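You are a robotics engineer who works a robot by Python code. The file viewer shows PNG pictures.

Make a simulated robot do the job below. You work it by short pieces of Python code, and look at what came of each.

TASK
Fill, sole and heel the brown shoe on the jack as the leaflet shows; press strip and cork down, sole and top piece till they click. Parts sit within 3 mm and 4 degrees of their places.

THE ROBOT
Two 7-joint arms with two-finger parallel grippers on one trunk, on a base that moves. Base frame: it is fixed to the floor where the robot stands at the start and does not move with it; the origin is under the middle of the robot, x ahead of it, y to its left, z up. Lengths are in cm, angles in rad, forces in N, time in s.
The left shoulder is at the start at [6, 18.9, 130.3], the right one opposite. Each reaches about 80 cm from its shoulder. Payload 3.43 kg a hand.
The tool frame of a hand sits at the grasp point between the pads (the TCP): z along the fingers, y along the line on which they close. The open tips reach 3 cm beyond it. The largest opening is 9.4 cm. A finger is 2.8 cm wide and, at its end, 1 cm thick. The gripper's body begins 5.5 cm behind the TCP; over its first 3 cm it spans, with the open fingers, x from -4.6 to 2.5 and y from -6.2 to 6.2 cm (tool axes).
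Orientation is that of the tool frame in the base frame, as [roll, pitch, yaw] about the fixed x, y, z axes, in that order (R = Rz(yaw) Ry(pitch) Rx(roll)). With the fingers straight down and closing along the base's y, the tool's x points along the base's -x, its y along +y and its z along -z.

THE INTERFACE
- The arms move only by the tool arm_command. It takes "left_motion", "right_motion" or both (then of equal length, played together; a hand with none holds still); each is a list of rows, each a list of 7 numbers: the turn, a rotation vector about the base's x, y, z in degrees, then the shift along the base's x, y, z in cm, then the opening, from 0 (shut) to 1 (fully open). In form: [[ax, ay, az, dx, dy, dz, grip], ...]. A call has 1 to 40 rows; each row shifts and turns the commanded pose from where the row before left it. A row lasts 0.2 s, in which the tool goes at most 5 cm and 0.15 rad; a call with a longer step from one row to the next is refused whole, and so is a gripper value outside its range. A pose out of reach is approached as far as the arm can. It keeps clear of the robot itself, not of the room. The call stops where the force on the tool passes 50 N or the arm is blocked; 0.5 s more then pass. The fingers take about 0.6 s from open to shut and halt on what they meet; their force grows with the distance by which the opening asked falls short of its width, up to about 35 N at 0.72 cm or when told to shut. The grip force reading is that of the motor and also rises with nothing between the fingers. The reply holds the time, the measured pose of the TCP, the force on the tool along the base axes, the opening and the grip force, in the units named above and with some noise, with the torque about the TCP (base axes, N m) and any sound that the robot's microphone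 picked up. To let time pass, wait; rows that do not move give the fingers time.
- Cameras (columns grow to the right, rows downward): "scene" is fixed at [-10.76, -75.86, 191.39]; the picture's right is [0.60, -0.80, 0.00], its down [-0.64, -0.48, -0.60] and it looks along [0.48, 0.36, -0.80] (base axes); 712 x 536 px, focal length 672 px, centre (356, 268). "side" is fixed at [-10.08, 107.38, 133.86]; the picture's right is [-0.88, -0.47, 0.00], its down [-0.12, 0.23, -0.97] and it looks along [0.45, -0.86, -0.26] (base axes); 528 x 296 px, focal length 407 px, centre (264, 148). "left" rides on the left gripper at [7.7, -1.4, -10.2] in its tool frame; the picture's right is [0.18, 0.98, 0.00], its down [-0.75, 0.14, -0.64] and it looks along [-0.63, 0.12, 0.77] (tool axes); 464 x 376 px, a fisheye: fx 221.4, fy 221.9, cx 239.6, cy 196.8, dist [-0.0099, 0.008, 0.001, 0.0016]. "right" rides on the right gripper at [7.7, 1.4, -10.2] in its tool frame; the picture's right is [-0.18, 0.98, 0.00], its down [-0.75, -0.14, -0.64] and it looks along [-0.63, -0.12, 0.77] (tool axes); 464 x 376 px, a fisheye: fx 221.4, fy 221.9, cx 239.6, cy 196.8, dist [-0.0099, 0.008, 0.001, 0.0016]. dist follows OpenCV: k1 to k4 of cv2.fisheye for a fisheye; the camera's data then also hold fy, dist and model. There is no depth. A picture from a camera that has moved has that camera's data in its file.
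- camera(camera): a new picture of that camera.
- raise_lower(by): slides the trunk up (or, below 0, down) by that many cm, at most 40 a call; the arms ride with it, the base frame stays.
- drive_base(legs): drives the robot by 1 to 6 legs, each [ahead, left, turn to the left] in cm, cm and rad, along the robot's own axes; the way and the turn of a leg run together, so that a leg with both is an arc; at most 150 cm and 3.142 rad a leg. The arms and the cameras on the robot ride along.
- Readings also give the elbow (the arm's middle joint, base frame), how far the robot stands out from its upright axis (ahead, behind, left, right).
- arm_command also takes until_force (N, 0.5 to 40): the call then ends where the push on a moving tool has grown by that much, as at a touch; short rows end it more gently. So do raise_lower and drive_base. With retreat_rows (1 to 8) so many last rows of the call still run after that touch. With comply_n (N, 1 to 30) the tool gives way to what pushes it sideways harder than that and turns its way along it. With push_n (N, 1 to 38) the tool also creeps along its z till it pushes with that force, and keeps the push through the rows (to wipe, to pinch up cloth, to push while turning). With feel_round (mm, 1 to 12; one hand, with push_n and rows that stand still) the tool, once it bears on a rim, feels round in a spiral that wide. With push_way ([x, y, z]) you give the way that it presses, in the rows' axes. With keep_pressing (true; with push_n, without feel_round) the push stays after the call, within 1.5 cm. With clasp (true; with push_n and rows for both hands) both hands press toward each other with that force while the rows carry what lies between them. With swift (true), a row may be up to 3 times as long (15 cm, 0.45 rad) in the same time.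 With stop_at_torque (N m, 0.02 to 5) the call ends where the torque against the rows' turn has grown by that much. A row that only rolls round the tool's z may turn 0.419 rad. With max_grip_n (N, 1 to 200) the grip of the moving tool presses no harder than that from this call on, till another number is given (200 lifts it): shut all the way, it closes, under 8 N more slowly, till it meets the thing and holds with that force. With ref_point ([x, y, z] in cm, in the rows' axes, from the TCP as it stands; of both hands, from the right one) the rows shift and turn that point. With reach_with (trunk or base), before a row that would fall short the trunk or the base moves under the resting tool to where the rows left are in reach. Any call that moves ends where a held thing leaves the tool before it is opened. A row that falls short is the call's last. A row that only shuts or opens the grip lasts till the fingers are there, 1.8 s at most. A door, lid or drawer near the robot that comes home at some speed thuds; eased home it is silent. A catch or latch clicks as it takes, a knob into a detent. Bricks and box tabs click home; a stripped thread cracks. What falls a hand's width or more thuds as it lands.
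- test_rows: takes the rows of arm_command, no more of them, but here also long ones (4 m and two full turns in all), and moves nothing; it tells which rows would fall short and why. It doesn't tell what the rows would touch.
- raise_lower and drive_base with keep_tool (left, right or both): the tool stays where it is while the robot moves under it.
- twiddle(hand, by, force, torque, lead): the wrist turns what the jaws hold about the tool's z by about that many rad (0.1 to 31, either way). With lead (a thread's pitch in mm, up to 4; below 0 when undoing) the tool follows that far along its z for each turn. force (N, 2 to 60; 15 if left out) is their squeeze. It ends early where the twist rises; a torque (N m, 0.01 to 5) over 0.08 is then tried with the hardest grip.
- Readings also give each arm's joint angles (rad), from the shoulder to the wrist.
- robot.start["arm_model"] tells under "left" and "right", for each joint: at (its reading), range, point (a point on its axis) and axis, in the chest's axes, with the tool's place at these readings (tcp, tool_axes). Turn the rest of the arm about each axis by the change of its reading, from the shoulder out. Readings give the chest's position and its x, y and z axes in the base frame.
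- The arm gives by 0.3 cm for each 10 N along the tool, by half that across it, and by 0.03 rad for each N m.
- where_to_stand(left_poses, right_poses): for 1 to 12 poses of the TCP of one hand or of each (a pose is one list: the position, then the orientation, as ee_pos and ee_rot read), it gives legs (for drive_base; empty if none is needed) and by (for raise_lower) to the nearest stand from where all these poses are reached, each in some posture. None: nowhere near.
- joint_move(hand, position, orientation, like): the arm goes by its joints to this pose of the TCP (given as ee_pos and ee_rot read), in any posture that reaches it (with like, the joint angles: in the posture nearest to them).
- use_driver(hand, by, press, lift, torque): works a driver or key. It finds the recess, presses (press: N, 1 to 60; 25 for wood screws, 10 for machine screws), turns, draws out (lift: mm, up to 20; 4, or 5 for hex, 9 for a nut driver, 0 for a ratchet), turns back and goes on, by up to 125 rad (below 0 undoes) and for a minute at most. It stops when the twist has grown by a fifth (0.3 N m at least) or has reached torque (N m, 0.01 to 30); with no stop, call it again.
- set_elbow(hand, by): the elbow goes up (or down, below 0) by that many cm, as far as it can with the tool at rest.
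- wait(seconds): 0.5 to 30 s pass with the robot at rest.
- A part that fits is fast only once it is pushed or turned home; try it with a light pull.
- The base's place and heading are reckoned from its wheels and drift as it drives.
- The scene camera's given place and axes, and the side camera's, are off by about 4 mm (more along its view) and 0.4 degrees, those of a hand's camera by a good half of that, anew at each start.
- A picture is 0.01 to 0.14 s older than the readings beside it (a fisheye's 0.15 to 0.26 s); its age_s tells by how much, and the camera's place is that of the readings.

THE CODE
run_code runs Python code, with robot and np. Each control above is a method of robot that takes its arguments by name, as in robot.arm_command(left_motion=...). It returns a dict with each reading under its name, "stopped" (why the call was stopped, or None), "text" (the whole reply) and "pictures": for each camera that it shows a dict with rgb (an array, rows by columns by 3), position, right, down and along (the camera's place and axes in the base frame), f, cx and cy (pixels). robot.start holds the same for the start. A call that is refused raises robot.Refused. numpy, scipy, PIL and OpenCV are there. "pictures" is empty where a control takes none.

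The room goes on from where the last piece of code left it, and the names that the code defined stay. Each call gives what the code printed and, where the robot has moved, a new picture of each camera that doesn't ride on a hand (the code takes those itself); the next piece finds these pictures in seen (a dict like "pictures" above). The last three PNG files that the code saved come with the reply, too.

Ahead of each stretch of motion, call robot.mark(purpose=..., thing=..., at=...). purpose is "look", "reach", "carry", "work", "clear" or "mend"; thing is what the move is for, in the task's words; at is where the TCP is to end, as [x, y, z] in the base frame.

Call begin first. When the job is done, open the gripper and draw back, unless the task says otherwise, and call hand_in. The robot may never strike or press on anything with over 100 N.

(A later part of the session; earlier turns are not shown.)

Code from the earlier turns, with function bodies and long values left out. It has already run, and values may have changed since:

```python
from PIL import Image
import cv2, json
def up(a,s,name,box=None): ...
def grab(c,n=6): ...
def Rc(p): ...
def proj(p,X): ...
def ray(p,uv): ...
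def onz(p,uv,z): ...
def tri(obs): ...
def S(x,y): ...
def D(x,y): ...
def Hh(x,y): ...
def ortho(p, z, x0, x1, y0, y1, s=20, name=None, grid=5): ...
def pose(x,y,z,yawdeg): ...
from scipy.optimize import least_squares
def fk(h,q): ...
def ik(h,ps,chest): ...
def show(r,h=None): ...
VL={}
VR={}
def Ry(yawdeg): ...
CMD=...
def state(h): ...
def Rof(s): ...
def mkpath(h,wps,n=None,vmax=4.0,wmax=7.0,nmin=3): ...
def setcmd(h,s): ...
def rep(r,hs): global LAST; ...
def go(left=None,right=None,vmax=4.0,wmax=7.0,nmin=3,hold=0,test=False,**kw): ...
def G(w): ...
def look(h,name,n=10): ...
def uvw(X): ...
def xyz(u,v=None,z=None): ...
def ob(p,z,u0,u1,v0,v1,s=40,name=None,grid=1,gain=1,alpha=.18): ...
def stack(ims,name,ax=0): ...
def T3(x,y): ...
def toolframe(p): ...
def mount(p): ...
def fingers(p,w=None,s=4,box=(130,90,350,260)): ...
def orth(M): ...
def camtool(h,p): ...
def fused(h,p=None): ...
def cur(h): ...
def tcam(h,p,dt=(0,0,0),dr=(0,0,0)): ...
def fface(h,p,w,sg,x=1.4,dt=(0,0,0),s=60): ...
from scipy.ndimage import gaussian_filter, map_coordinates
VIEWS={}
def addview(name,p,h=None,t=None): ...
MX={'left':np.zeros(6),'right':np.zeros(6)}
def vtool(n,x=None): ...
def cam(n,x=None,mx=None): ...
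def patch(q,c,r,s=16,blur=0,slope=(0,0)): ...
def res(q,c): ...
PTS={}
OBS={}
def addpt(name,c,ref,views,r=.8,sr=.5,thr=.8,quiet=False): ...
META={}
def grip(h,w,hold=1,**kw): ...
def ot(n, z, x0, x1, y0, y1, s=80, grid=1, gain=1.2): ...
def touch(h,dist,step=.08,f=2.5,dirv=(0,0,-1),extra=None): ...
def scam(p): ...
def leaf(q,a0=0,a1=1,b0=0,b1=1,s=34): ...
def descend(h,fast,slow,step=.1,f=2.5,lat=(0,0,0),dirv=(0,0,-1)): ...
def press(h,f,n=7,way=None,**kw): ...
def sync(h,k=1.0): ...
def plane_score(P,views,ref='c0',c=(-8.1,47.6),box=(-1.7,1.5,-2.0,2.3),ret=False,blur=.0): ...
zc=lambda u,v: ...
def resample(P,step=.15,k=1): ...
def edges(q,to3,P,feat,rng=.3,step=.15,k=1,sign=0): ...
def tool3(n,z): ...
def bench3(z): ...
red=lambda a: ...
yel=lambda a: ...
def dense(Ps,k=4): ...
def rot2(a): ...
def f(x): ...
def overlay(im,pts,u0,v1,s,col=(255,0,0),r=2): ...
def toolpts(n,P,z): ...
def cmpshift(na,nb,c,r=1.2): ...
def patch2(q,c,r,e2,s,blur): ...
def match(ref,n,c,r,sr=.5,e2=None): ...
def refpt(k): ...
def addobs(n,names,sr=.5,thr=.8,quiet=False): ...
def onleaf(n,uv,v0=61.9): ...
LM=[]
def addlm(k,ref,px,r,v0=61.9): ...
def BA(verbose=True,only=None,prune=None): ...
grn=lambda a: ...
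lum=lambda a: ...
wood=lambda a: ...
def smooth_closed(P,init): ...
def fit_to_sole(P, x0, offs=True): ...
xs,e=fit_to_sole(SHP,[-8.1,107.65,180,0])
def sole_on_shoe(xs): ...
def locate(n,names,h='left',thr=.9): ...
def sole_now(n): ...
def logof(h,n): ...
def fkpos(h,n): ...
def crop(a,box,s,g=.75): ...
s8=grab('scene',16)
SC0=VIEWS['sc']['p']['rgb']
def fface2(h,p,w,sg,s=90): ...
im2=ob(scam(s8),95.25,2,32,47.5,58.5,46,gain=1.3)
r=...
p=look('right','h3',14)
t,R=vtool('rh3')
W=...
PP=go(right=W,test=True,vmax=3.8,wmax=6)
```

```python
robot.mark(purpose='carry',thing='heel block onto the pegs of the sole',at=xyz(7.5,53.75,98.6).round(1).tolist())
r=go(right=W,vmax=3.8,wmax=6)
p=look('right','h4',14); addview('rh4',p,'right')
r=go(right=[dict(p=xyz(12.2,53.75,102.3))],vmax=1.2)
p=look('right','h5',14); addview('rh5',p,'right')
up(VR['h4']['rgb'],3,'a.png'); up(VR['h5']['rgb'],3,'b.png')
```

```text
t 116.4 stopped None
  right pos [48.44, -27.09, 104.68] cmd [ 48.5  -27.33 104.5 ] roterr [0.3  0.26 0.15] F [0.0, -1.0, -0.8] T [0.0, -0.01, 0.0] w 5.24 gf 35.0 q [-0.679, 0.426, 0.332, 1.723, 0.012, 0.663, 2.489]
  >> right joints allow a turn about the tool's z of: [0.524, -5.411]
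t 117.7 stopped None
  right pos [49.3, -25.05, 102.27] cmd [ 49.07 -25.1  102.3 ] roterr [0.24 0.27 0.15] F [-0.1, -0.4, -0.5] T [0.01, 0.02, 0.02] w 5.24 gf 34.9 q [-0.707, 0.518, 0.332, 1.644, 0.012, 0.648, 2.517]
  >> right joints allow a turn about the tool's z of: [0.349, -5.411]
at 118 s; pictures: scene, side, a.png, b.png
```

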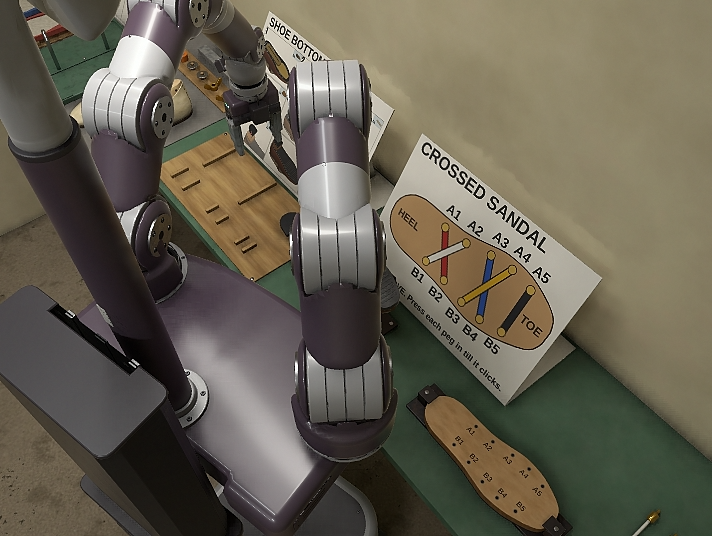

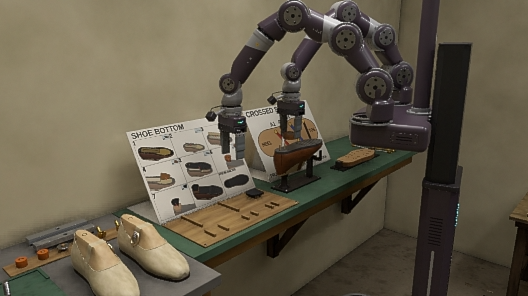

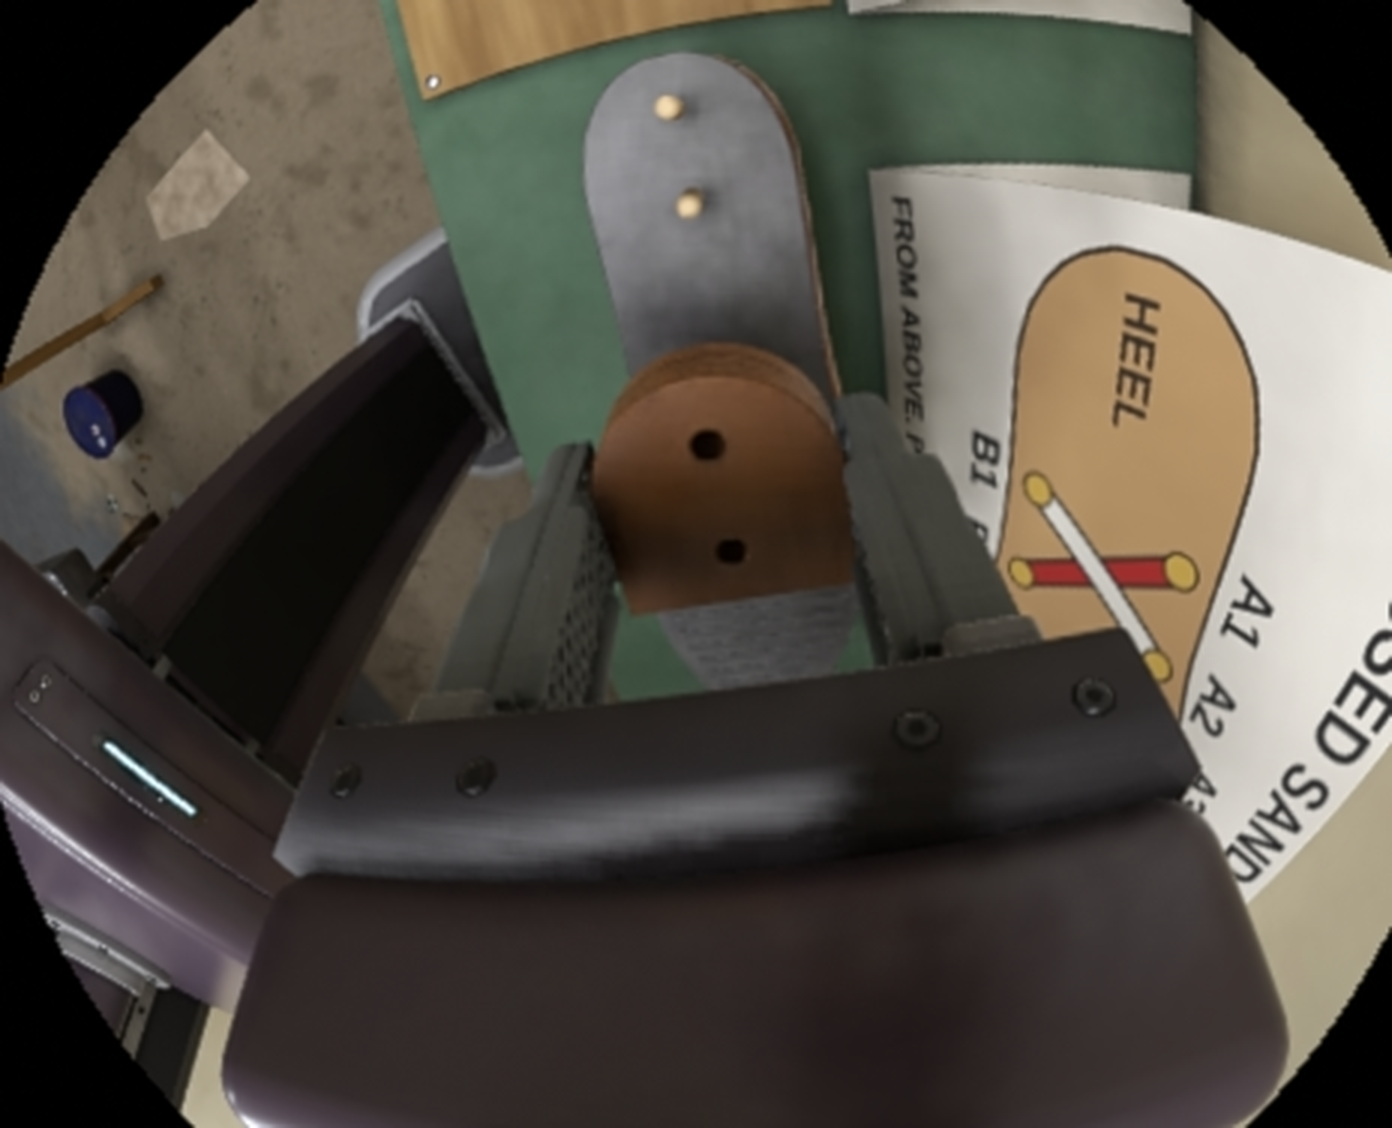

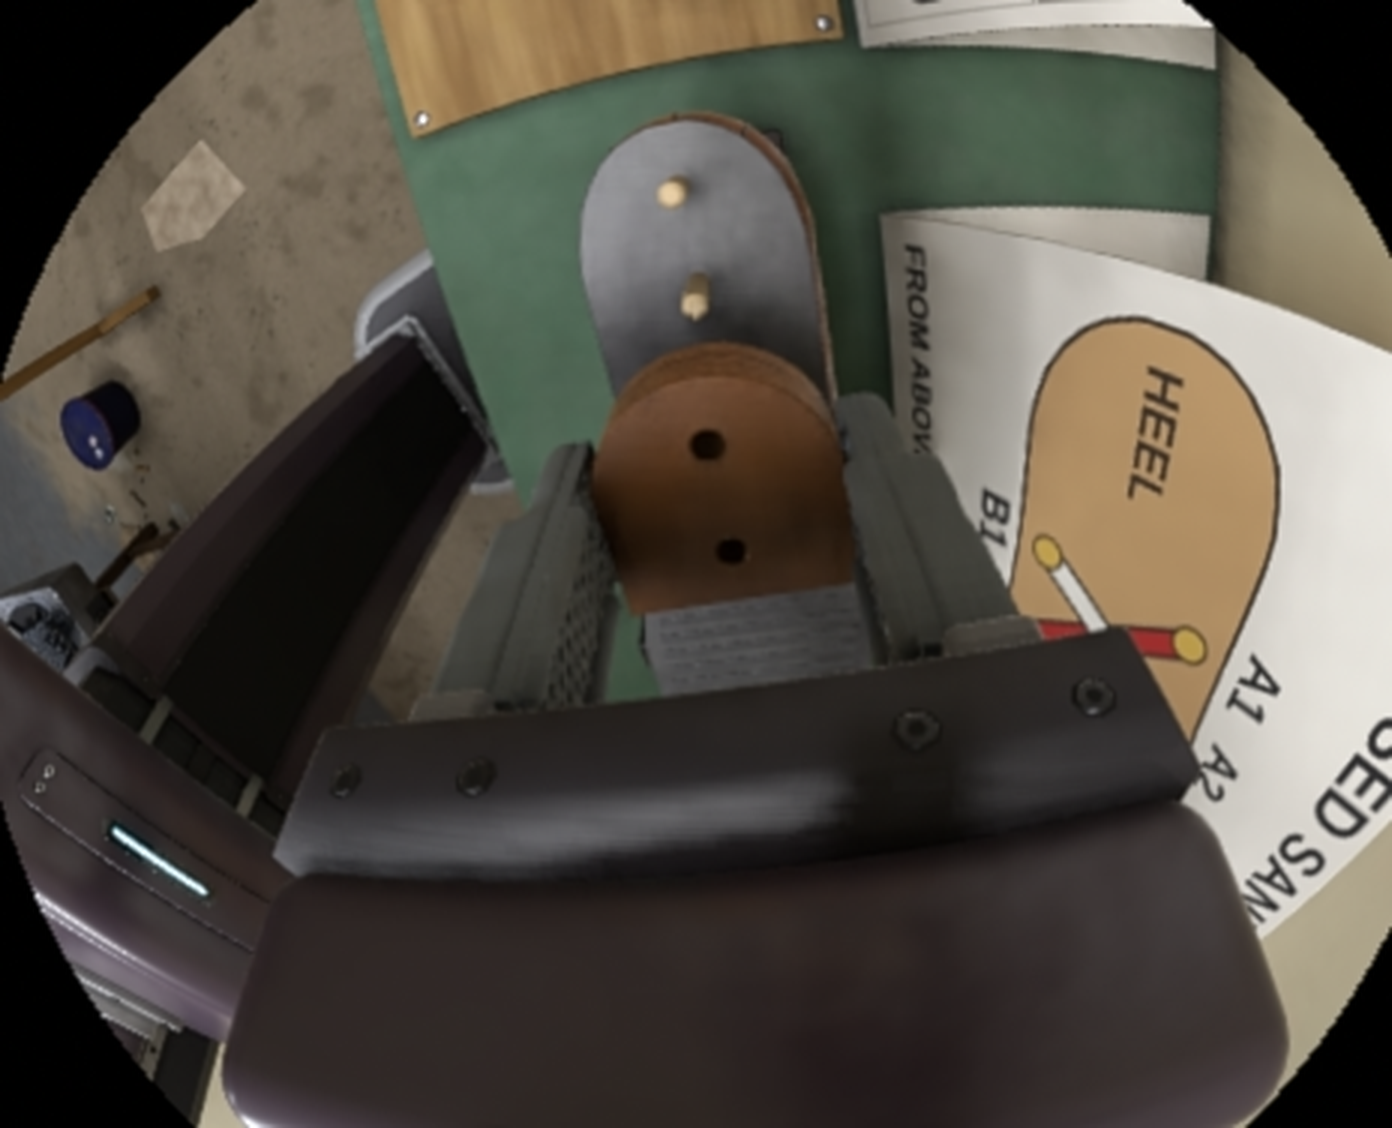

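```python
addlm('S_dot1','rh5',(1047,552),1.3,61.6); addlm('S_dot2','rh5',(1189,645),1.3,61.6); addlm('S_A1b','rh5',(1255,690),1.5,61.6); addlm('S_H','rh5',(1163,385),1.4,61.6); addlm('S_FR','rh5',(915,265),1.0,61.6); addlm('S_top','rh5',(1130,322),2.0,61.6)
c=uvw(onz(cam('rh5'),T3(192,195),0)); PTS['paper']=c; OBS['paper']={'rh5':proj(cam('rh5'),xyz(c))}; META['paper']=('rh5',[],16); 
c=uvw(onz(cam('rh5'),T3(420,124),80.45)); PTS['bc1']=c; OBS['bc1']={'rh5':proj(cam('rh5'),xyz(c))}; META['bc1']=('rh5',[],1.6)
c=uvw(onz(cam('rh5'),T3(826,26),80.45)); PTS['bc2']=c; OBS['bc2']={'rh5':proj(cam('rh5'),xyz(c))}; META['bc2']=('rh5',[],1.2)
NEW=['S_dot1','S_dot2','S_A1b','S_H','S_FR','S_top','bc1','bc2']
_patch2=patch2
def match(ref,n,c,r,sr=.5,e2=None):
    e2=np.array([0,1.,0]) if e2 is None else e2
    qa,qb=cam(ref),cam(n); ra,rb=res(qa,c),res(qb,c); s=20 if r<5 else 3
    if r>=5: sr=3
    A=patch2(qa,c,r,e2,s,np.sqrt(max(rb**2-ra**2,0))); B=patch2(qb,c,r+sr,e2,s,np.sqrt(max(ra**2-rb**2,0)))
    M=cv2.matchTemplate(B,A,cv2.TM_CCOEFF_NORMED); i,j=np.unravel_index(M.argmax(),M.shape)
    if i in(0,M.shape[0]-1) or j in(0,M.shape[1]-1): return None,M.max()
    di=.5*(M[i-1,j]-M[i+1,j])/(M[i-1,j]-2*M[i,j]+M[i+1,j]); dj=.5*(M[i,j-1]-M[i,j+1])/(M[i,j-1]-2*M[i,j]+M[i,j+1])
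    d=(np.array([1.,0,0])*(j+dj-(M.shape[1]-1)/2)+e2*(i+di-(M.shape[0]-1)/2))/s
    return proj(qb,xyz(c+d)),M.max()
for n in ('rh4','rh5'): addobs(n,LM+['bs1','bs2','P1','P2','bc1','bc2','paper'],sr=.5,thr=.85)
for n in ('sc','re','rd','f0','k1','k2','g0','f5','c4','f8','c0'): addobs(n,NEW+['paper'],sr=.5,thr=.93,quiet=True)
BA(False,prune=1.0); BA(only=['rh4','rh5'])
def circ(q,to3,c,r,feat=lum,rng=.15,arc=None):
    for it in range(2):
        a=np.radians(np.arange(0,360,10) if arc is None else np.arange(arc[0],arc[1],8)); ss=np.arange(r-rng,r+rng,.005); F=feat(q['rgb'].astype(np.float32))
        uv=proj(q,to3(c[0]+np.cos(a)[:,None]*ss,c[1]+np.sin(a)[:,None]*ss)); I=map_coordinates(F,[uv[...,1],uv[...,0]],order=3)
        g=np.abs(np.gradient(gaussian_filter(I,(0,4)),axis=1)); rr=ss[g.argmax(1)]; P=np.c_[c[0]+np.cos(a)*rr,c[1]+np.sin(a)*rr]
        o=least_squares(lambda x:np.linalg.norm(P-x[:2],axis=1)-x[2],[*c,r],loss='soft_l1',f_scale=.02); c=o.x[:2]; r=o.x[2]
    return o.x.round(3)
for n in ('rh3','rh4','rh5'):
    a_=circ(cam(n),tool3(n,1.55),(1.5,0),.34); b_=circ(cam(n),tool3(n,1.55),(-1.1,0),.34); print(n,'holes',a_,b_,np.linalg.norm(a_[:2]-b_[:2]).round(3))
for n in ('rh4','rh5','g0'):
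    a_=circ(cam(n),bench3(97.85),PTS['P1'][:2],.3); b_=circ(cam(n),bench3(97.85),PTS['P2'][:2],.3); print(n,'pegs',a_,b_,np.linalg.norm(a_[:2]-b_[:2]).round(3))
stack([ob(cam(n),97.85,4,10.5,52,55.5,110) for n in ('rh4','rh5')],'a.png',1); stack([ot('rh5',1.55,-3,4,-3,3,130,gain=1.6)],'b.png')
```

```text
rh4 S_HE:0.98 S_HEEL:0.96 S_B1:0.98 S_A1:0.88 S_FROM:0.96 S_dot1:0.98 S_dot2:0.99 S_A1b:0.99 S_H:0.99 S_FR:0.98 S_top:0.99 P1:0.92 P2:0.91 bc1:0.99 paper:1.00
rh5 S_HE:0.98 S_HEEL:0.97 S_B1:0.93 S_A1:0.88 S_FROM:0.95 bs2:0.93 P1:0.86 P2:0.92
mount {'left': [-0.05, -0.06, 0.0, -0.18, -0.03, 0.11], 'right': [-0.29, -0.08, 0.09, -0.13, -0.23, 0.13]} [0.02 0.02 0.08 0.04 0.03 0.04 0.04 0.04 0.09 0.05 0.06 0.05]
{'rh4': (0.09, 15, [-0.0, 0.05, -0.08, 0.0, 0.02, -0.03]), 'rh5': (0.14, 17, [-0.03, 0.03, 0.03, 0.04, 0.03, 0.0])}
  bs2 [ 0.45 60.33 80.57] +- 0.11 n 10 max (0.6, 'f5')
  S_HE [14.62 68.93 93.26] +- 0.08 n 30 max (0.2, 't7')
  S_HEEL [16.17 68.92 93.25] +- 0.08 n 29 max (0.3, 'd')
  S_B1 [23.85 65.19 86.84] +- 0.09 n 10 max (0.1, 'sc')
  S_A1 [24.12 72.67 99.82] +- 0.09 n 3 max (0.1, 'rh5')
  S_FROM [12.61 62.62 82.29] +- 0.09 n 19 max (0.2, 'rh5')
  P1 [ 6.   53.71 97.71] +- 0.16 n 3 max (0.3, 'g0')
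  P2 [ 8.6  53.75 97.8 ] +- 0.1 n 4 max (0.7, 'rh5')
  S_dot1 [23.77 66.87 89.77] +- 0.09 n 7 max (0.1, 'rh4')
  S_dot2 [23.79 70.91 96.76] +- 0.08 n 6 max (0.2, 're')
  S_A1b [23.71 72.65 99.76] +- 0.08 n 5 max (0.3, 'rd')
  S_H [13.95 69.02 93.42] +- 0.08 n 11 max (0.2, 'f5')
  S_FR [12.13 62.67 82.35] +- 0.09 n 8 max (0.2, 'k2')
  S_top [12.09 68.22 92.01] +- 0.08 n 11 max (0.2, 'rh4')
  paper [-18.8  -46.64  -1.8 ] +- 1.39 n 6 max (0.9, 'c4')
  bc1 [ 0.61 41.43 80.51] +- 0.1 n 9 max (0.6, 'f5')
  bc2 [ 0.55 60.39 80.53] +- 0.13 n 5 max (0.1, 'rh5')
rh3 holes [ 1.477 -0.036  0.351] [-1.189 -0.024  0.359] 2.666
rh4 holes [ 1.469 -0.034  0.342] [-1.185 -0.05   0.331] 2.654
rh5 holes [ 1.47  -0.035  0.345] [-1.19  -0.048  0.334] 2.66
rh4 pegs [ 6.041 53.791  0.27 ] [ 8.619 53.802  0.259] 2.578
rh5 pegs [ 6.007 53.812  0.255] [ 8.604 53.802  0.276] 2.597
g0 pegs [ 5.993 53.737  0.277] [ 8.619 53.784  0.292] 2.626
at 118 s; pictures: a.png, b.png
```

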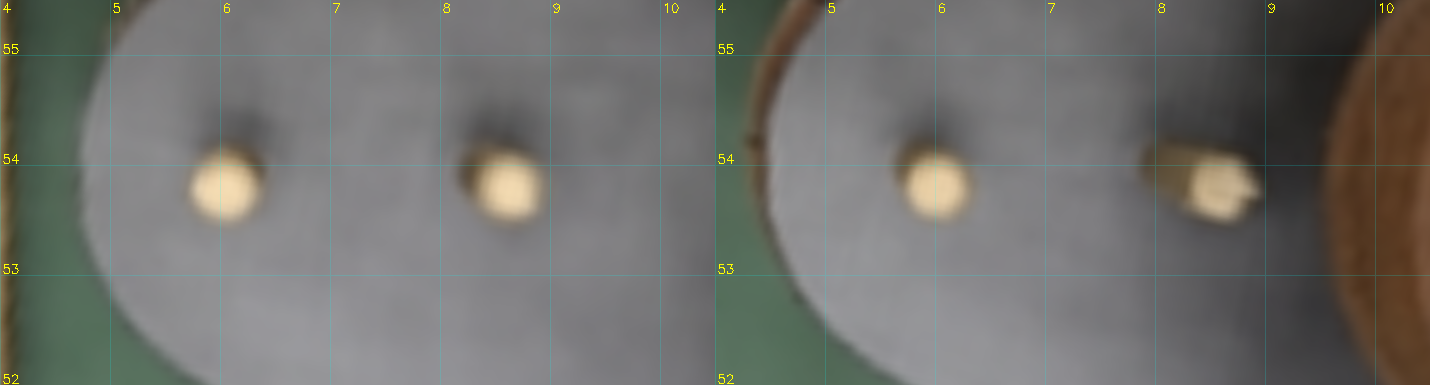

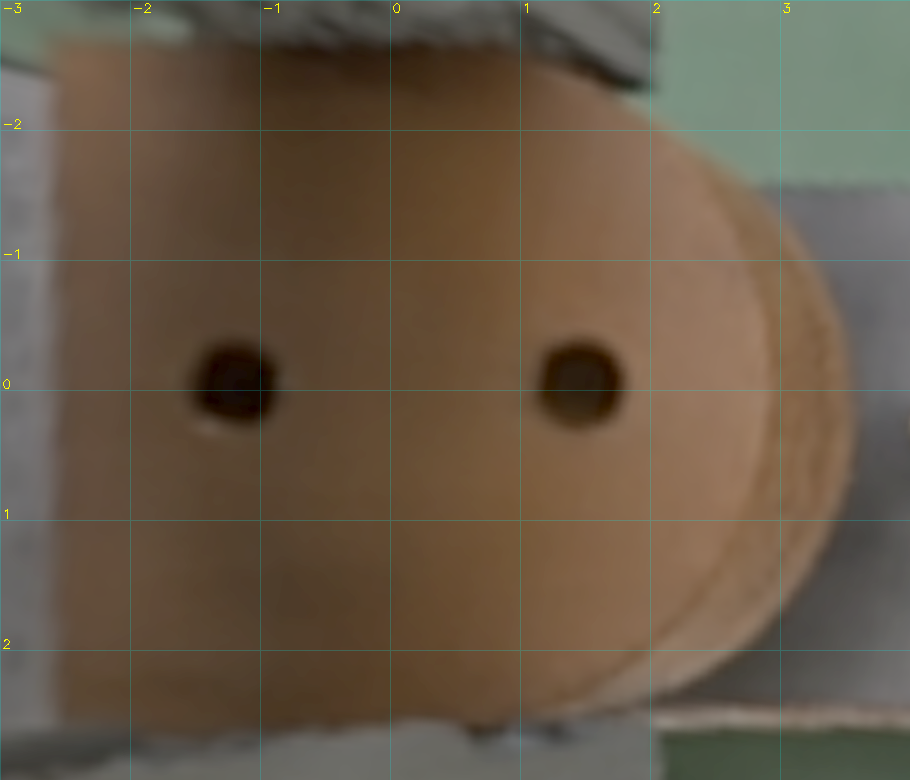

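```python
for k in OBS: OBS[k].pop('rh2',None)
for k in OBS: OBS[k].pop('t7',None)
BA(False)
def pegs_from(ns):
    o=[[circ(cam(n),bench3(97.8),PTS[k][:2],.28)[:2] for k in ('P1','P2')] for n in ns]; print(np.array(o).round(3).tolist()); return np.mean(o,0)
PG=pegs_from(['rh4','rh5'])
HL=np.array([circ(cam('rh5'),tool3('rh5',1.3),c,.34)[:2] for c in ((1.6,0),(-1.0,0))]); print(HL,PTS['hole1'])
def hole_err(n):
    H=toolpts(n,HL,3.15); e=H[:,:2]-PG; print('hole bottoms',H.round(2).tolist(),'err',e.round(3).tolist()); return e.mean(0),np.degrees((e[1,1]-e[0,1])/2.6),H[:,2].mean()
e,ang,zb=hole_err('rh5'); print(e,ang,zb,cur('right'))
r=go(right=[dict(d=xyz(-e[0],-e[1],97.8+.55-zb),yaw=CMD['right']['yaw']-ang)],vmax=1.3,hold=2)
RL=['S_HE','S_HEEL','S_B1','S_A1','S_FROM','S_dot1','S_dot2','S_A1b','S_H','S_FR','S_top','paper','bc1','bc2','L_soleT','L_1x','L_heel']
p=look('right','h6',14); addview('rh6',p,'right'); VIEWS['rh6']['sig']=(.1,.07); locate('rh6',RL,'right',.93)
print(hole_err('rh6')); up(p['rgb'],3,'a.png')
```

```text
[[[6.035, 53.793], [8.619, 53.804]], [[6.005, 53.812], [8.61, 53.801]]]
[[ 1.619  0.008]
 [-0.985 -0.004]] [70.94988132 72.02985344 81.981035  ]
hole bottoms [[10.55, 53.79, 99.15], [13.15, 53.8, 99.14]] err [[4.529, -0.016], [4.539, -0.007]]
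[ 4.53424013 -0.01160191] 0.18435966116636585 99.14317755443976 [ 12.2   53.75 102.3 ]
t 119.5 stopped None
  right pos [50.19, -20.84, 101.46] cmd [ 50.2  -20.71 101.51] roterr [ 0.33  0.13 -0.13] F [-0.2, 0.8, -0.3] T [0.0, 0.02, 0.04] w 5.24 gf 34.9 q [-0.763, 0.641, 0.288, 1.496, 0.007, 0.712, 2.587]
  >> right joints allow a turn about the tool's z of: [0.349, -5.585]
rh6 S_HE:0.98 S_HEEL:0.97 S_H:0.99 S_FR:0.95 S_top:0.99 paper:1.00 bc1:0.99 bc2:0.98 L_soleT:0.99
rh6 TCP [  7.74  53.77 101.42] yaw 75.62 zaxis [-0.0045 -0.0018 -1.    ] res [0.1 0.1 0.1 0.2 0.1 0.1 0.  0.1 0.4] corr [-0.    0.06 -0.03  0.05 -0.06 -0.05] cmd [  7.67  53.76 101.51]
hole bottoms [[6.11, 53.77, 98.28], [8.72, 53.76, 98.27]] err [[0.091, -0.028], [0.101, -0.043]]
(array([ 0.09580316, -0.03566339]), np.float64(-0.34435304650942133), np.float64(98.2727945095439))
at 120 s; pictures: scene, side, a.png
```

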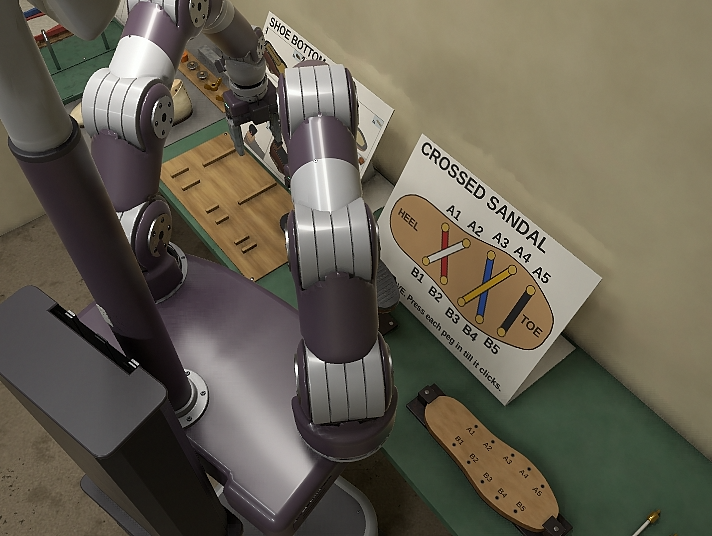

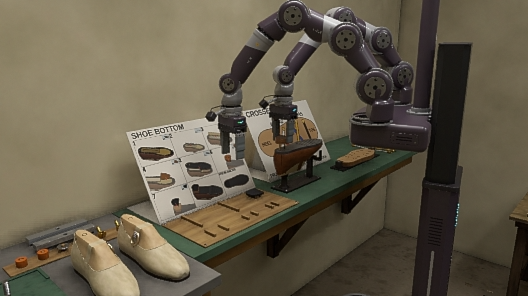

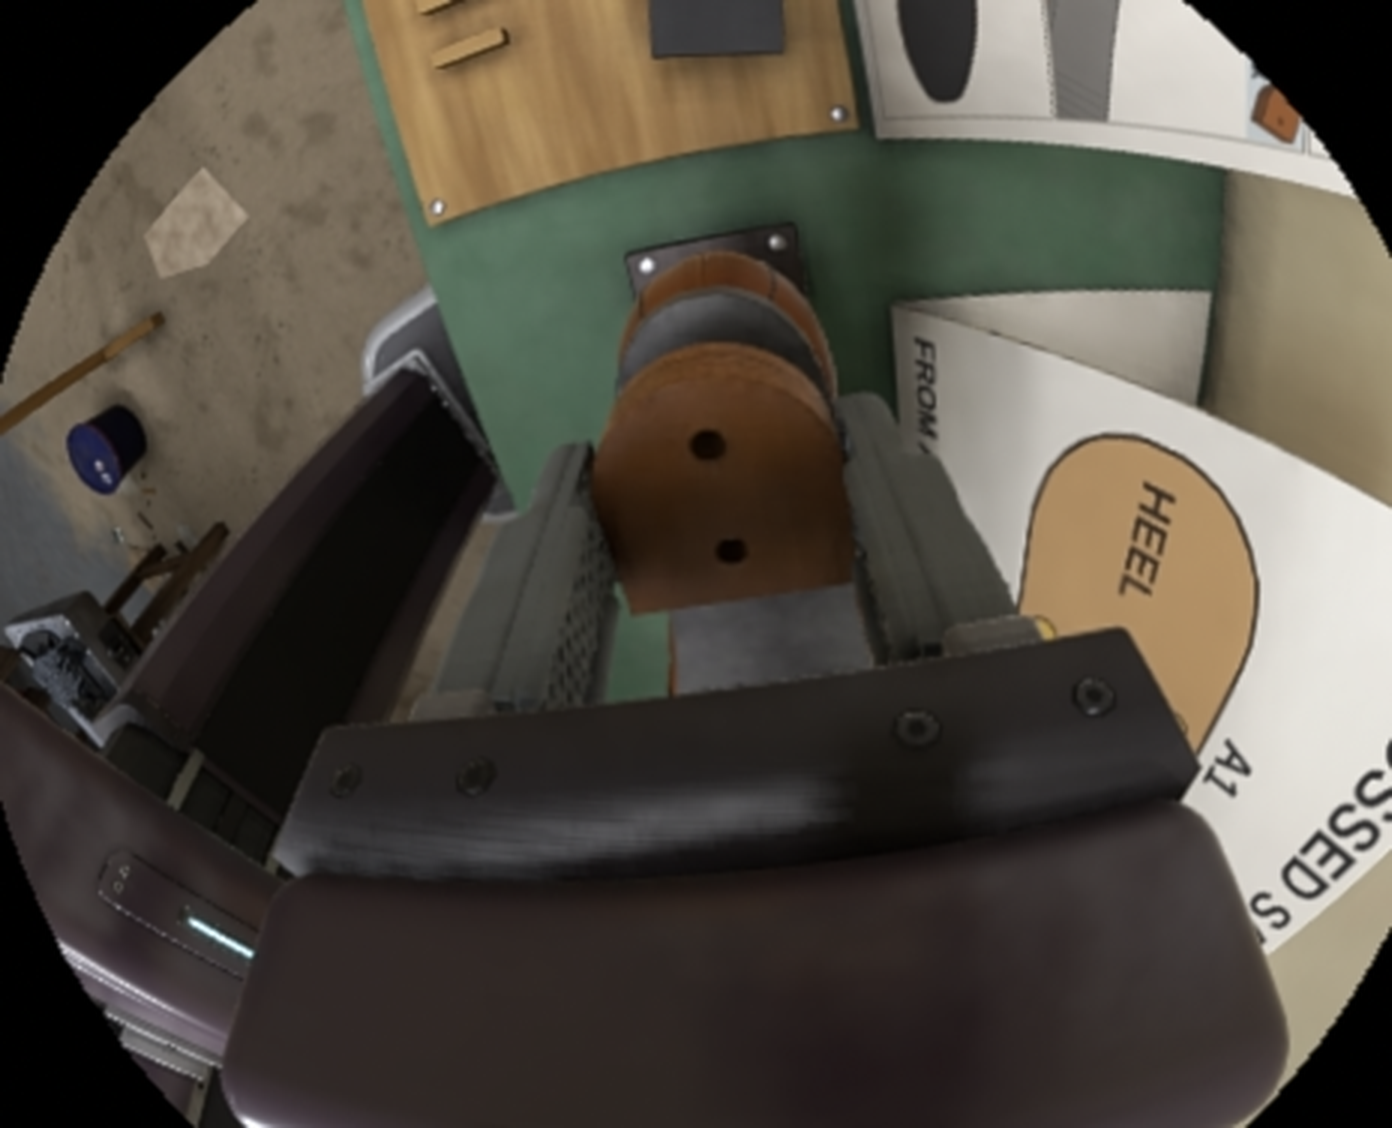

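```python
r=descend('right',.3,1.0,step=.1,f=3,lat=xyz(-.095,.035,0))
p=look('right','h7',10); addview('rh7',p,'right'); VIEWS['rh7']['sig']=(.1,.07); locate('rh7',RL,'right',.93)
print(hole_err('rh7'))
```

```text
t 122.0 stopped None
  right pos [50.33, -20.63, 100.15] cmd [ 50.26 -20.62 100.21] roterr [ 0.27  0.14 -0.13] F [0.3, -0.2, -0.6] T [0.03, 0.03, 0.0] w 5.24 gf 34.6 q [-0.764, 0.67, 0.295, 1.478, 0.009, 0.695, 2.587]
  >> right joints allow a turn about the tool's z of: [0.349, -5.585]
rh7 S_HE:0.98 S_HEEL:0.97 S_A1b:0.99 S_H:0.99 S_FR:0.97 S_top:0.99 paper:1.00 bc1:0.99 bc2:0.98 L_soleT:0.99
rh7 TCP [  7.58  53.77 100.28] yaw 75.62 zaxis [-0.0049 -0.0018 -1.    ] res [0.  0.  0.1 0.1 0.2 0.1 0.1 0.1 0.1 0.4] corr [-0.1  -0.02  0.12  0.05 -0.06 -0.07] cmd [  7.57  53.8  100.21]
hole bottoms [[5.94, 53.77, 97.13], [8.55, 53.76, 97.12]] err [[-0.076, -0.03], [-0.066, -0.045]]
(array([-0.07121427, -0.03749406]), np.float64(-0.3484722317646828), np.float64(97.12776600350858))
at 122 s; pictures: scene, side
```

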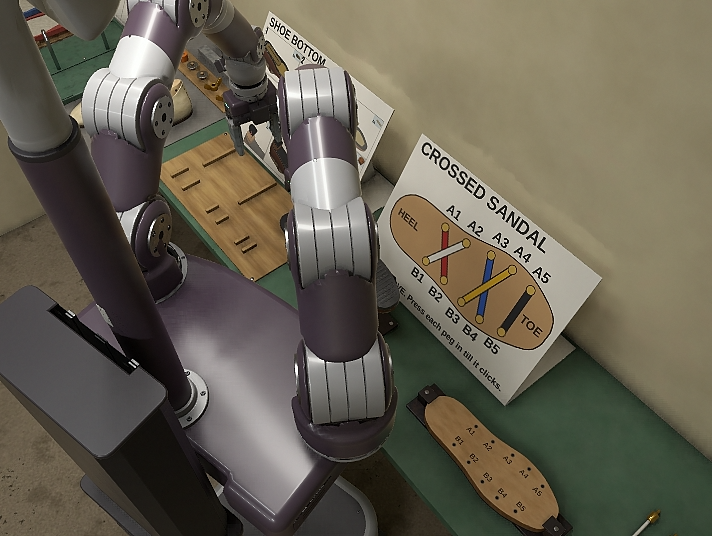

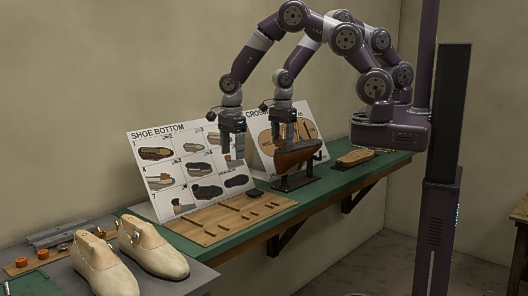

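```python
r=descend('right',1.3,1.2,step=.12,f=6,lat=xyz(.03,.02,0))
if r['stopped'] and r['right_ee_pos'][2]<98.7:
    robot.mark(purpose='work',thing='seat the heel block on the sole',at=xyz(7.6,53.8,98.3).round(1).tolist())
    r=press('right',12,n=4)
p=look('right','h8',10); addview('rh8',p,'right'); VIEWS['rh8']['sig']=(.1,.07); locate('rh8',RL,'right',.93)
print(hole_err('rh8')); up(p['rgb'],3,'a.png'); Image.fromarray(crop(grab('side',12)['rgb'],(262,120,330,188),14)).save('b.png')
```

```text
t 124.0 stopped stopped in row 7 (right hand): the force on the tool changed by as much as was asked; the commanded pose now lies on the row's line, as far along as the tool got
  right pos [50.26, -20.66, 98.84] cmd [ 50.27 -20.66  98.84] roterr [ 0.27  0.14 -0.13] F [0.1, -0.9, 0.5] T [0.01, 0.0, -0.01] w 5.24 gf 35.2 q [-0.766, 0.693, 0.309, 1.471, 0.007, 0.663, 2.588]
  >> right joints allow a turn about the tool's z of: [0.349, -5.585]
  >> stopped in row 7 (right hand): the force on the tool changed by as much as was asked; the commanded pose now lies on the row's line, as far along as the tool got
rh8 S_HE:0.98 S_HEEL:0.97 S_A1b:0.99 S_H:0.99 S_FR:0.97 S_top:0.99 paper:1.00 bc1:0.99 bc2:0.98 L_soleT:1.00
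rh8 TCP [ 7.69 53.78 98.77] yaw 75.64 zaxis [-0.0047 -0.0027 -1.    ] res [0.  0.1 0.1 0.  0.3 0.1 0.  0.  0.1 0.3] corr [-0.06 -0.03 -0.08  0.01 -0.    0.01] cmd [ 7.6  53.82 98.84]
hole bottoms [[6.06, 53.78, 95.63], [8.66, 53.76, 95.62]] err [[0.036, -0.024], [0.045, -0.039]]
(array([ 0.04031918, -0.0312751 ]), np.float64(-0.3234884946533225), np.float64(95.62260014540611))
at 124 s; pictures: scene, side, a.png, b.png
```

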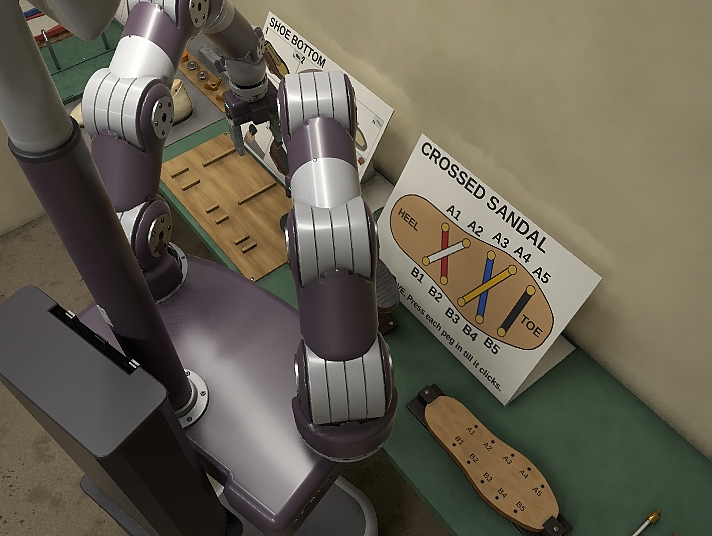

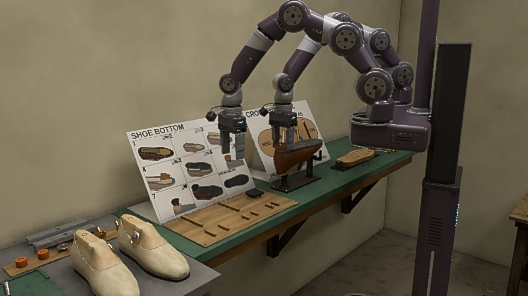

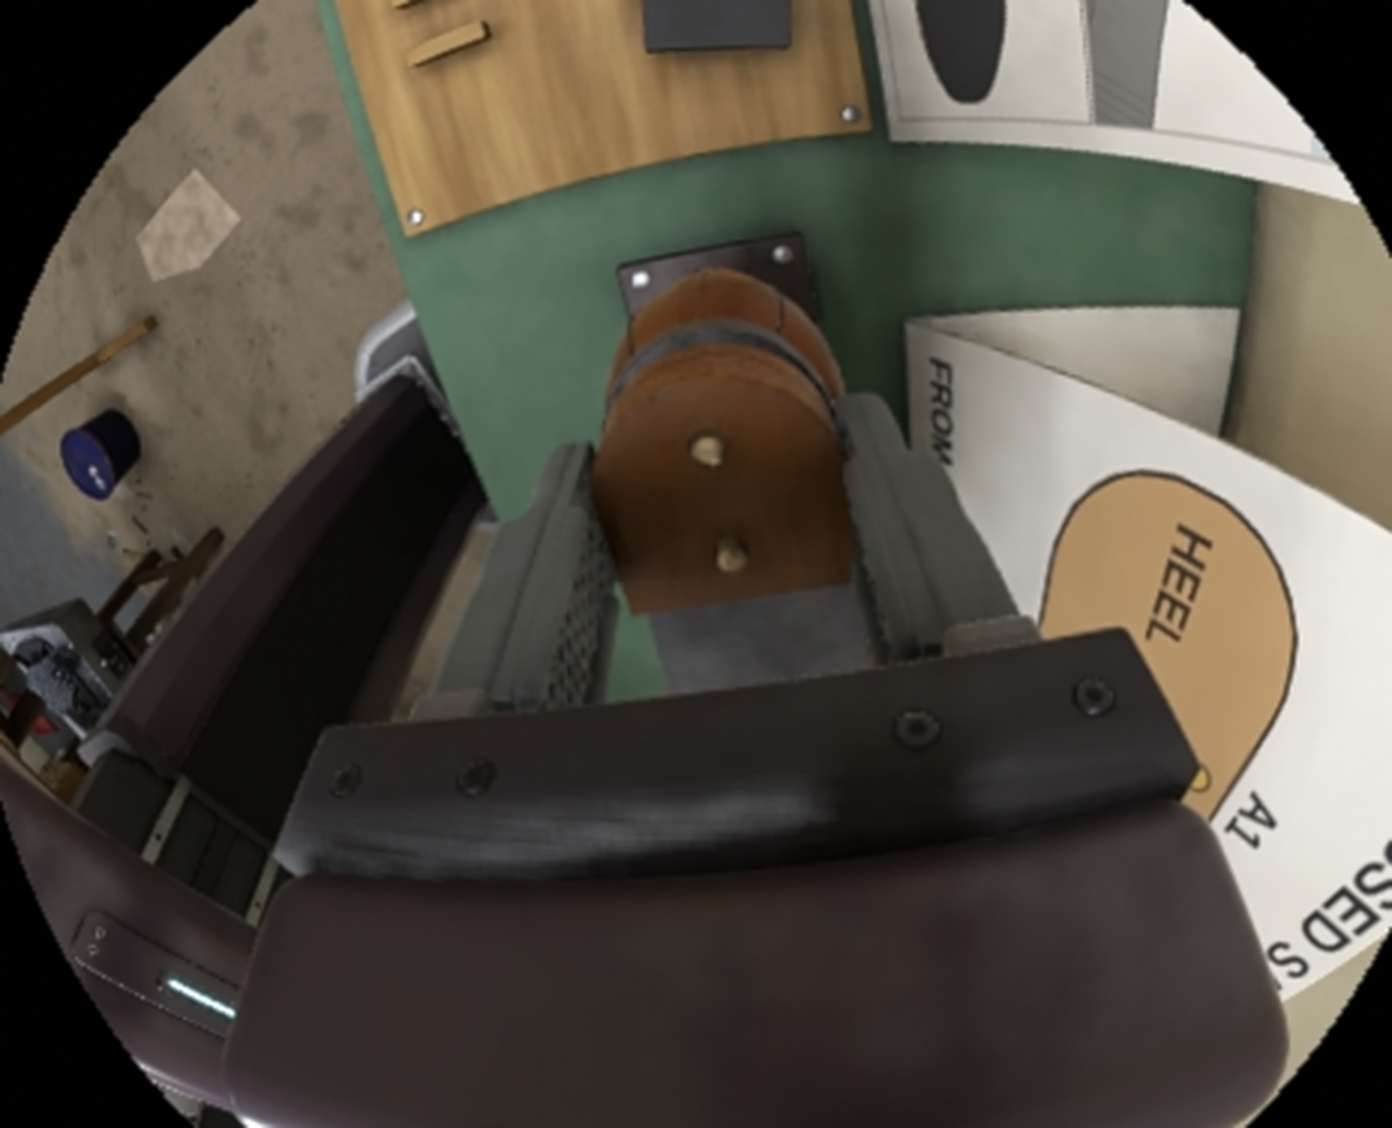

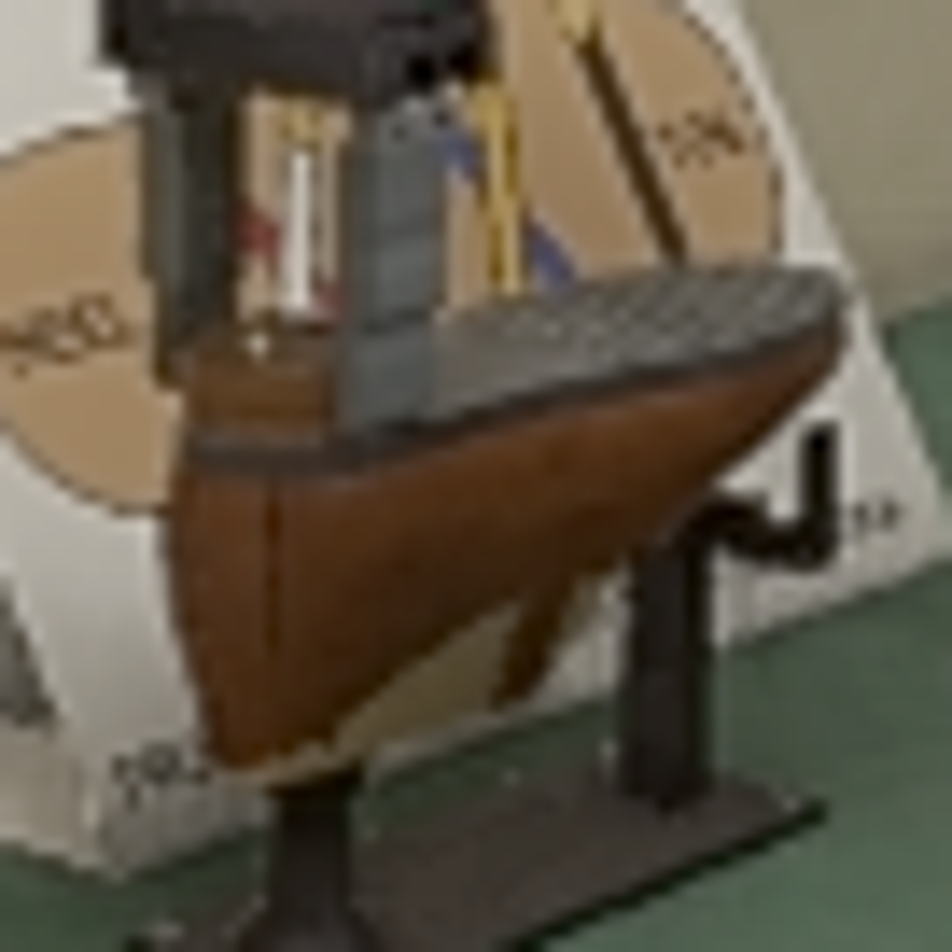

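```python
robot.mark(purpose='work',thing='seat the heel block on the sole',at=xyz(7.6,53.8,98.5).round(1).tolist())
r=press('right',15,n=6)
p=look('right','h9',10); addview('rh9',p,'right'); VIEWS['rh9']['sig']=(.1,.07); locate('rh9',RL,'right',.93)
print(hole_err('rh9'))
stack([ot(n,1.3,-4,6,-3.6,3.6,70,gain=1.6) for n in ('rh8','rh9')],'a.png',1)
```

```text
t 125.3 stopped None
  right pos [50.27, -20.62, 98.82] cmd [ 50.27 -20.66  98.84] roterr [ 0.27  0.14 -0.13] F [-1.6, -2.9, 13.7] T [-0.07, 0.17, 0.04] w 5.24 gf 34.7 q [-0.764, 0.702, 0.307, 1.463, 0.009, 0.668, 2.587]
  >> right joints allow a turn about the tool's z of: [0.349, -5.585]
rh9 S_HE:0.98 S_HEEL:0.97 S_A1b:0.99 S_H:0.99 S_FR:0.97 S_top:0.99 paper:1.00 bc1:0.99 bc2:0.98 L_soleT:1.00 L_heel:1.00
rh9 TCP [ 7.64 53.78 98.75] yaw 75.62 zaxis [-0.005  -0.0027 -1.    ] res [0.  0.  0.1 0.  0.3 0.1 0.1 0.1 0.2 0.4 3.7] corr [-0.06 -0.02 -0.08  0.02 -0.02 -0.  ] cmd [ 7.6  53.82 98.84]
hole bottoms [[6.01, 53.78, 95.61], [8.61, 53.77, 95.6]] err [[-0.01, -0.02], [-0.001, -0.036]]
(array([-0.00532085, -0.02812388]), np.float64(-0.34864702930501346), np.float64(95.6049144129429))
at 125 s; pictures: scene, side, a.png
```

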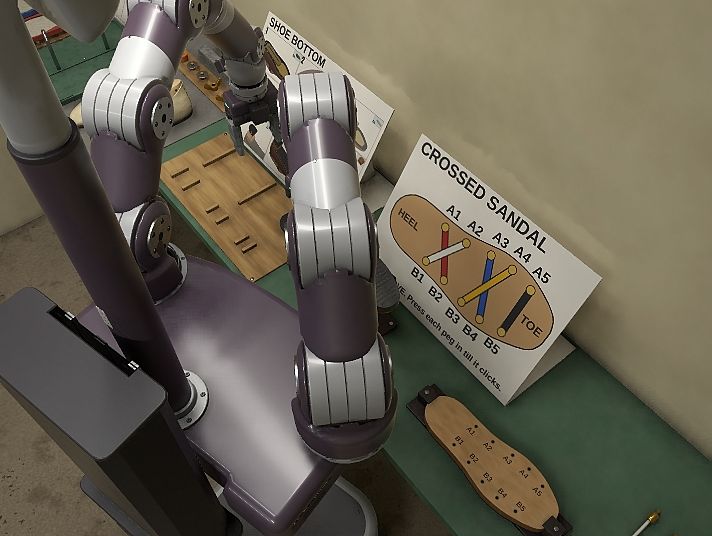

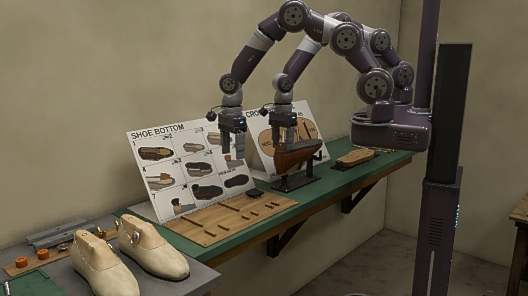

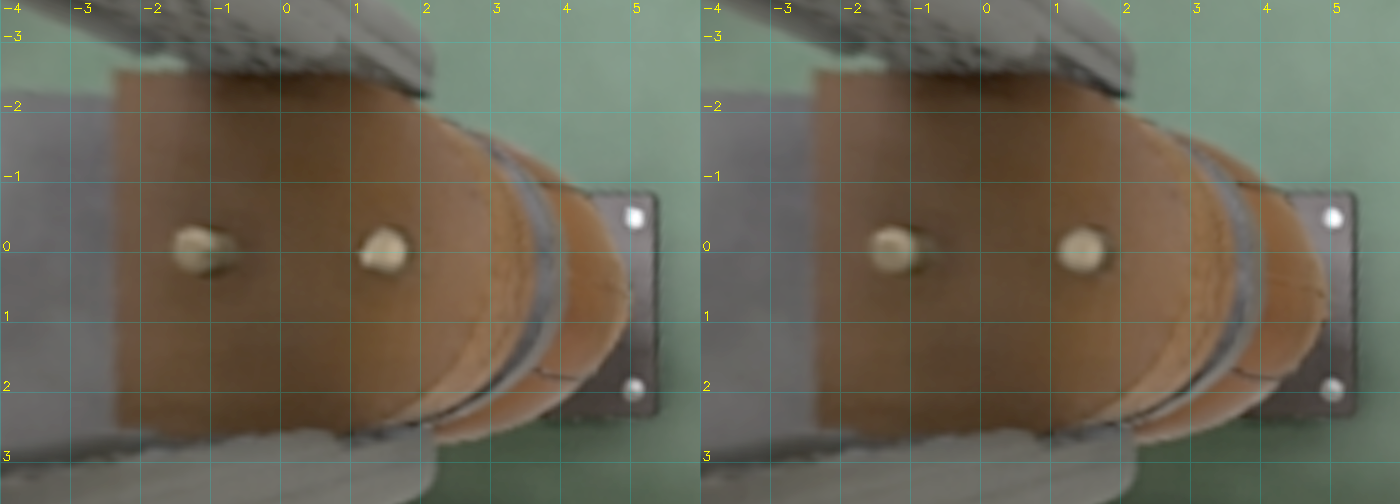

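```python
print(cur('left'),cur('right'))
```

```text
[-15.   56.  100.5] [ 7.60075987 53.81660191 98.84      ]
at 125 s; pictures: none, as the robot has not moved
```

```python
ps=grab('scene',6); pd=grab('side',6); pl=grab('left',4); pr=grab('right',4)
up(ps['rgb'],1.8,'a.png'); up(pd['rgb'],2.5,'b.png'); stack([crop(pl['rgb'],(0,0,464,376),2),crop(pr['rgb'],(0,0,464,376),2)],'c.png',1)
print({k:PTS[k].round(2).tolist() for k in PTS})
print(list(VIEWS))
```

```text
{'shR': [-13.57, 45.18, 82.03], 'shL': [-23.61, 45.13, 81.81], 'shL2': [-23.69, 44.96, 81.7], 'railR': [-16.51, 45.15, 81.62], 'railL': [-20.41, 45.13, 81.81], 'stC': [-26.02, 44.63, 81.77], 'peg1': [-14.3, 53.89, 84.99], 'peg2': [-16.91, 53.95, 84.92], 'bs1': [0.42, 41.6, 80.38], 'js1': [6.02, 50.62, 80.81], 'js2': [26.14, 50.61, 80.76], 'srail': [-17.99, 50.45, 81.76], 'shL3': [-23.76, 44.84, 81.78], 'bs2': [0.45, 60.33, 80.56], 'grH': [8.33, 53.78, 95.01], 'notchF': [19.68, 55.65, 94.71], 'notchN': [20.42, 51.01, 94.35], 'mF': [15.1, 55.73, 94.44], 'hF': [6.9, 55.08, 94.57], 'stB': [-25.89, 47.53, 81.89], 'stD': [-38.44, 47.55, 81.84], 'stE': [-38.34, 44.53, 81.95], 'bs3': [-39.45, 41.65, 80.69], 'bs4': [-39.72, 60.52, 80.36], 'strail': [-29.71, 43.28, 81.55], 'tread1': [-26.88, 53.99, 82.51], 'toeF': [27.74, 54.73, 94.46], 'toeN': [27.76, 52.11, 94.52], 'ck1': [-8.13, 46.17, 82.3], 'soleTex': [-20.11, 53.98, 82.33], 'srail2': [-18.27, 59.67, 81.41], 'L_heel': [-5.61, 68.53, 92.25], 'L_from': [-10.37, 66.15, 88.0], 'L_above': [-5.95, 66.21, 88.1], 'L_soleT': [-0.91, 64.12, 84.54], 'L_soleH': [-10.81, 64.16, 84.54], 'L_1x': [-0.43, 70.47, 95.5], 'S_HE': [14.62, 68.93, 93.25], 'S_C': [12.61, 75.69, 104.9], 'S_HEEL': [16.17, 68.92, 93.25], 'S_B1': [23.85, 65.19, 86.84], 'S_A1': [24.12, 72.68, 99.81], 'S_FROM':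 [12.61, 62.62, 82.28], 'toeTip': [29.38, 53.26, 94.31], 'sbEnd': [19.51, 53.82, 94.73], 'hole1': [70.95, 72.03, 81.98], 'hole2': [70.85, 74.61, 81.97], 'cord1': [80.37, 65.89, 80.71], 'cord2': [84.31, 64.91, 80.74], 'S_B5': [43.71, 64.93, 86.73], 'S_TOE': [46.55, 69.24, 93.53], 'S_clicks': [47.49, 61.99, 81.99], 'S_peg5': [43.71, 66.68, 89.7], 'P1': [6.0, 53.72, 97.69], 'P2': [8.6, 53.76, 97.79], 'S_dot1': [23.77, 66.88, 89.77], 'S_dot2': [23.79, 70.92, 96.76], 'S_A1b': [23.71, 72.66, 99.75], 'S_H': [13.94, 69.02, 93.41], 'S_FR': [12.13, 62.67, 82.34], 'S_top': [12.09, 68.22, 92.01], 'paper': [-18.76, -46.61, -1.74], 'bc1': [0.62, 41.43, 80.5], 'bc2': [0.55, 60.39, 80.52]}
['d', 'e', 's1', 's2', 'rd', 're', 'rh0', 'sc', 's3', 'k1', 'k2', 's4', 'k3', 'k4', 'k5', 'k6', 't0', 't1', 't2', 't3', 't4', 't5', 't6', 't7', 't8', 'c0', 'c1', 'c2', 'c3', 'c4', 'c5', 'c6', 'c7', 'c8', 'c9', 'f0', 'f1', 'f2', 'f3', 'f4', 'f5', 'f6', 'f7', 'f8', 'f9', 'f10', 'g0', 'p0', 'rh1', 'rh2', 'rh3', 'rh4', 'rh5', 'rh6', 'rh7', 'rh8', 'rh9']
at 125 s; pictures: a.png, b.png, c.png
```

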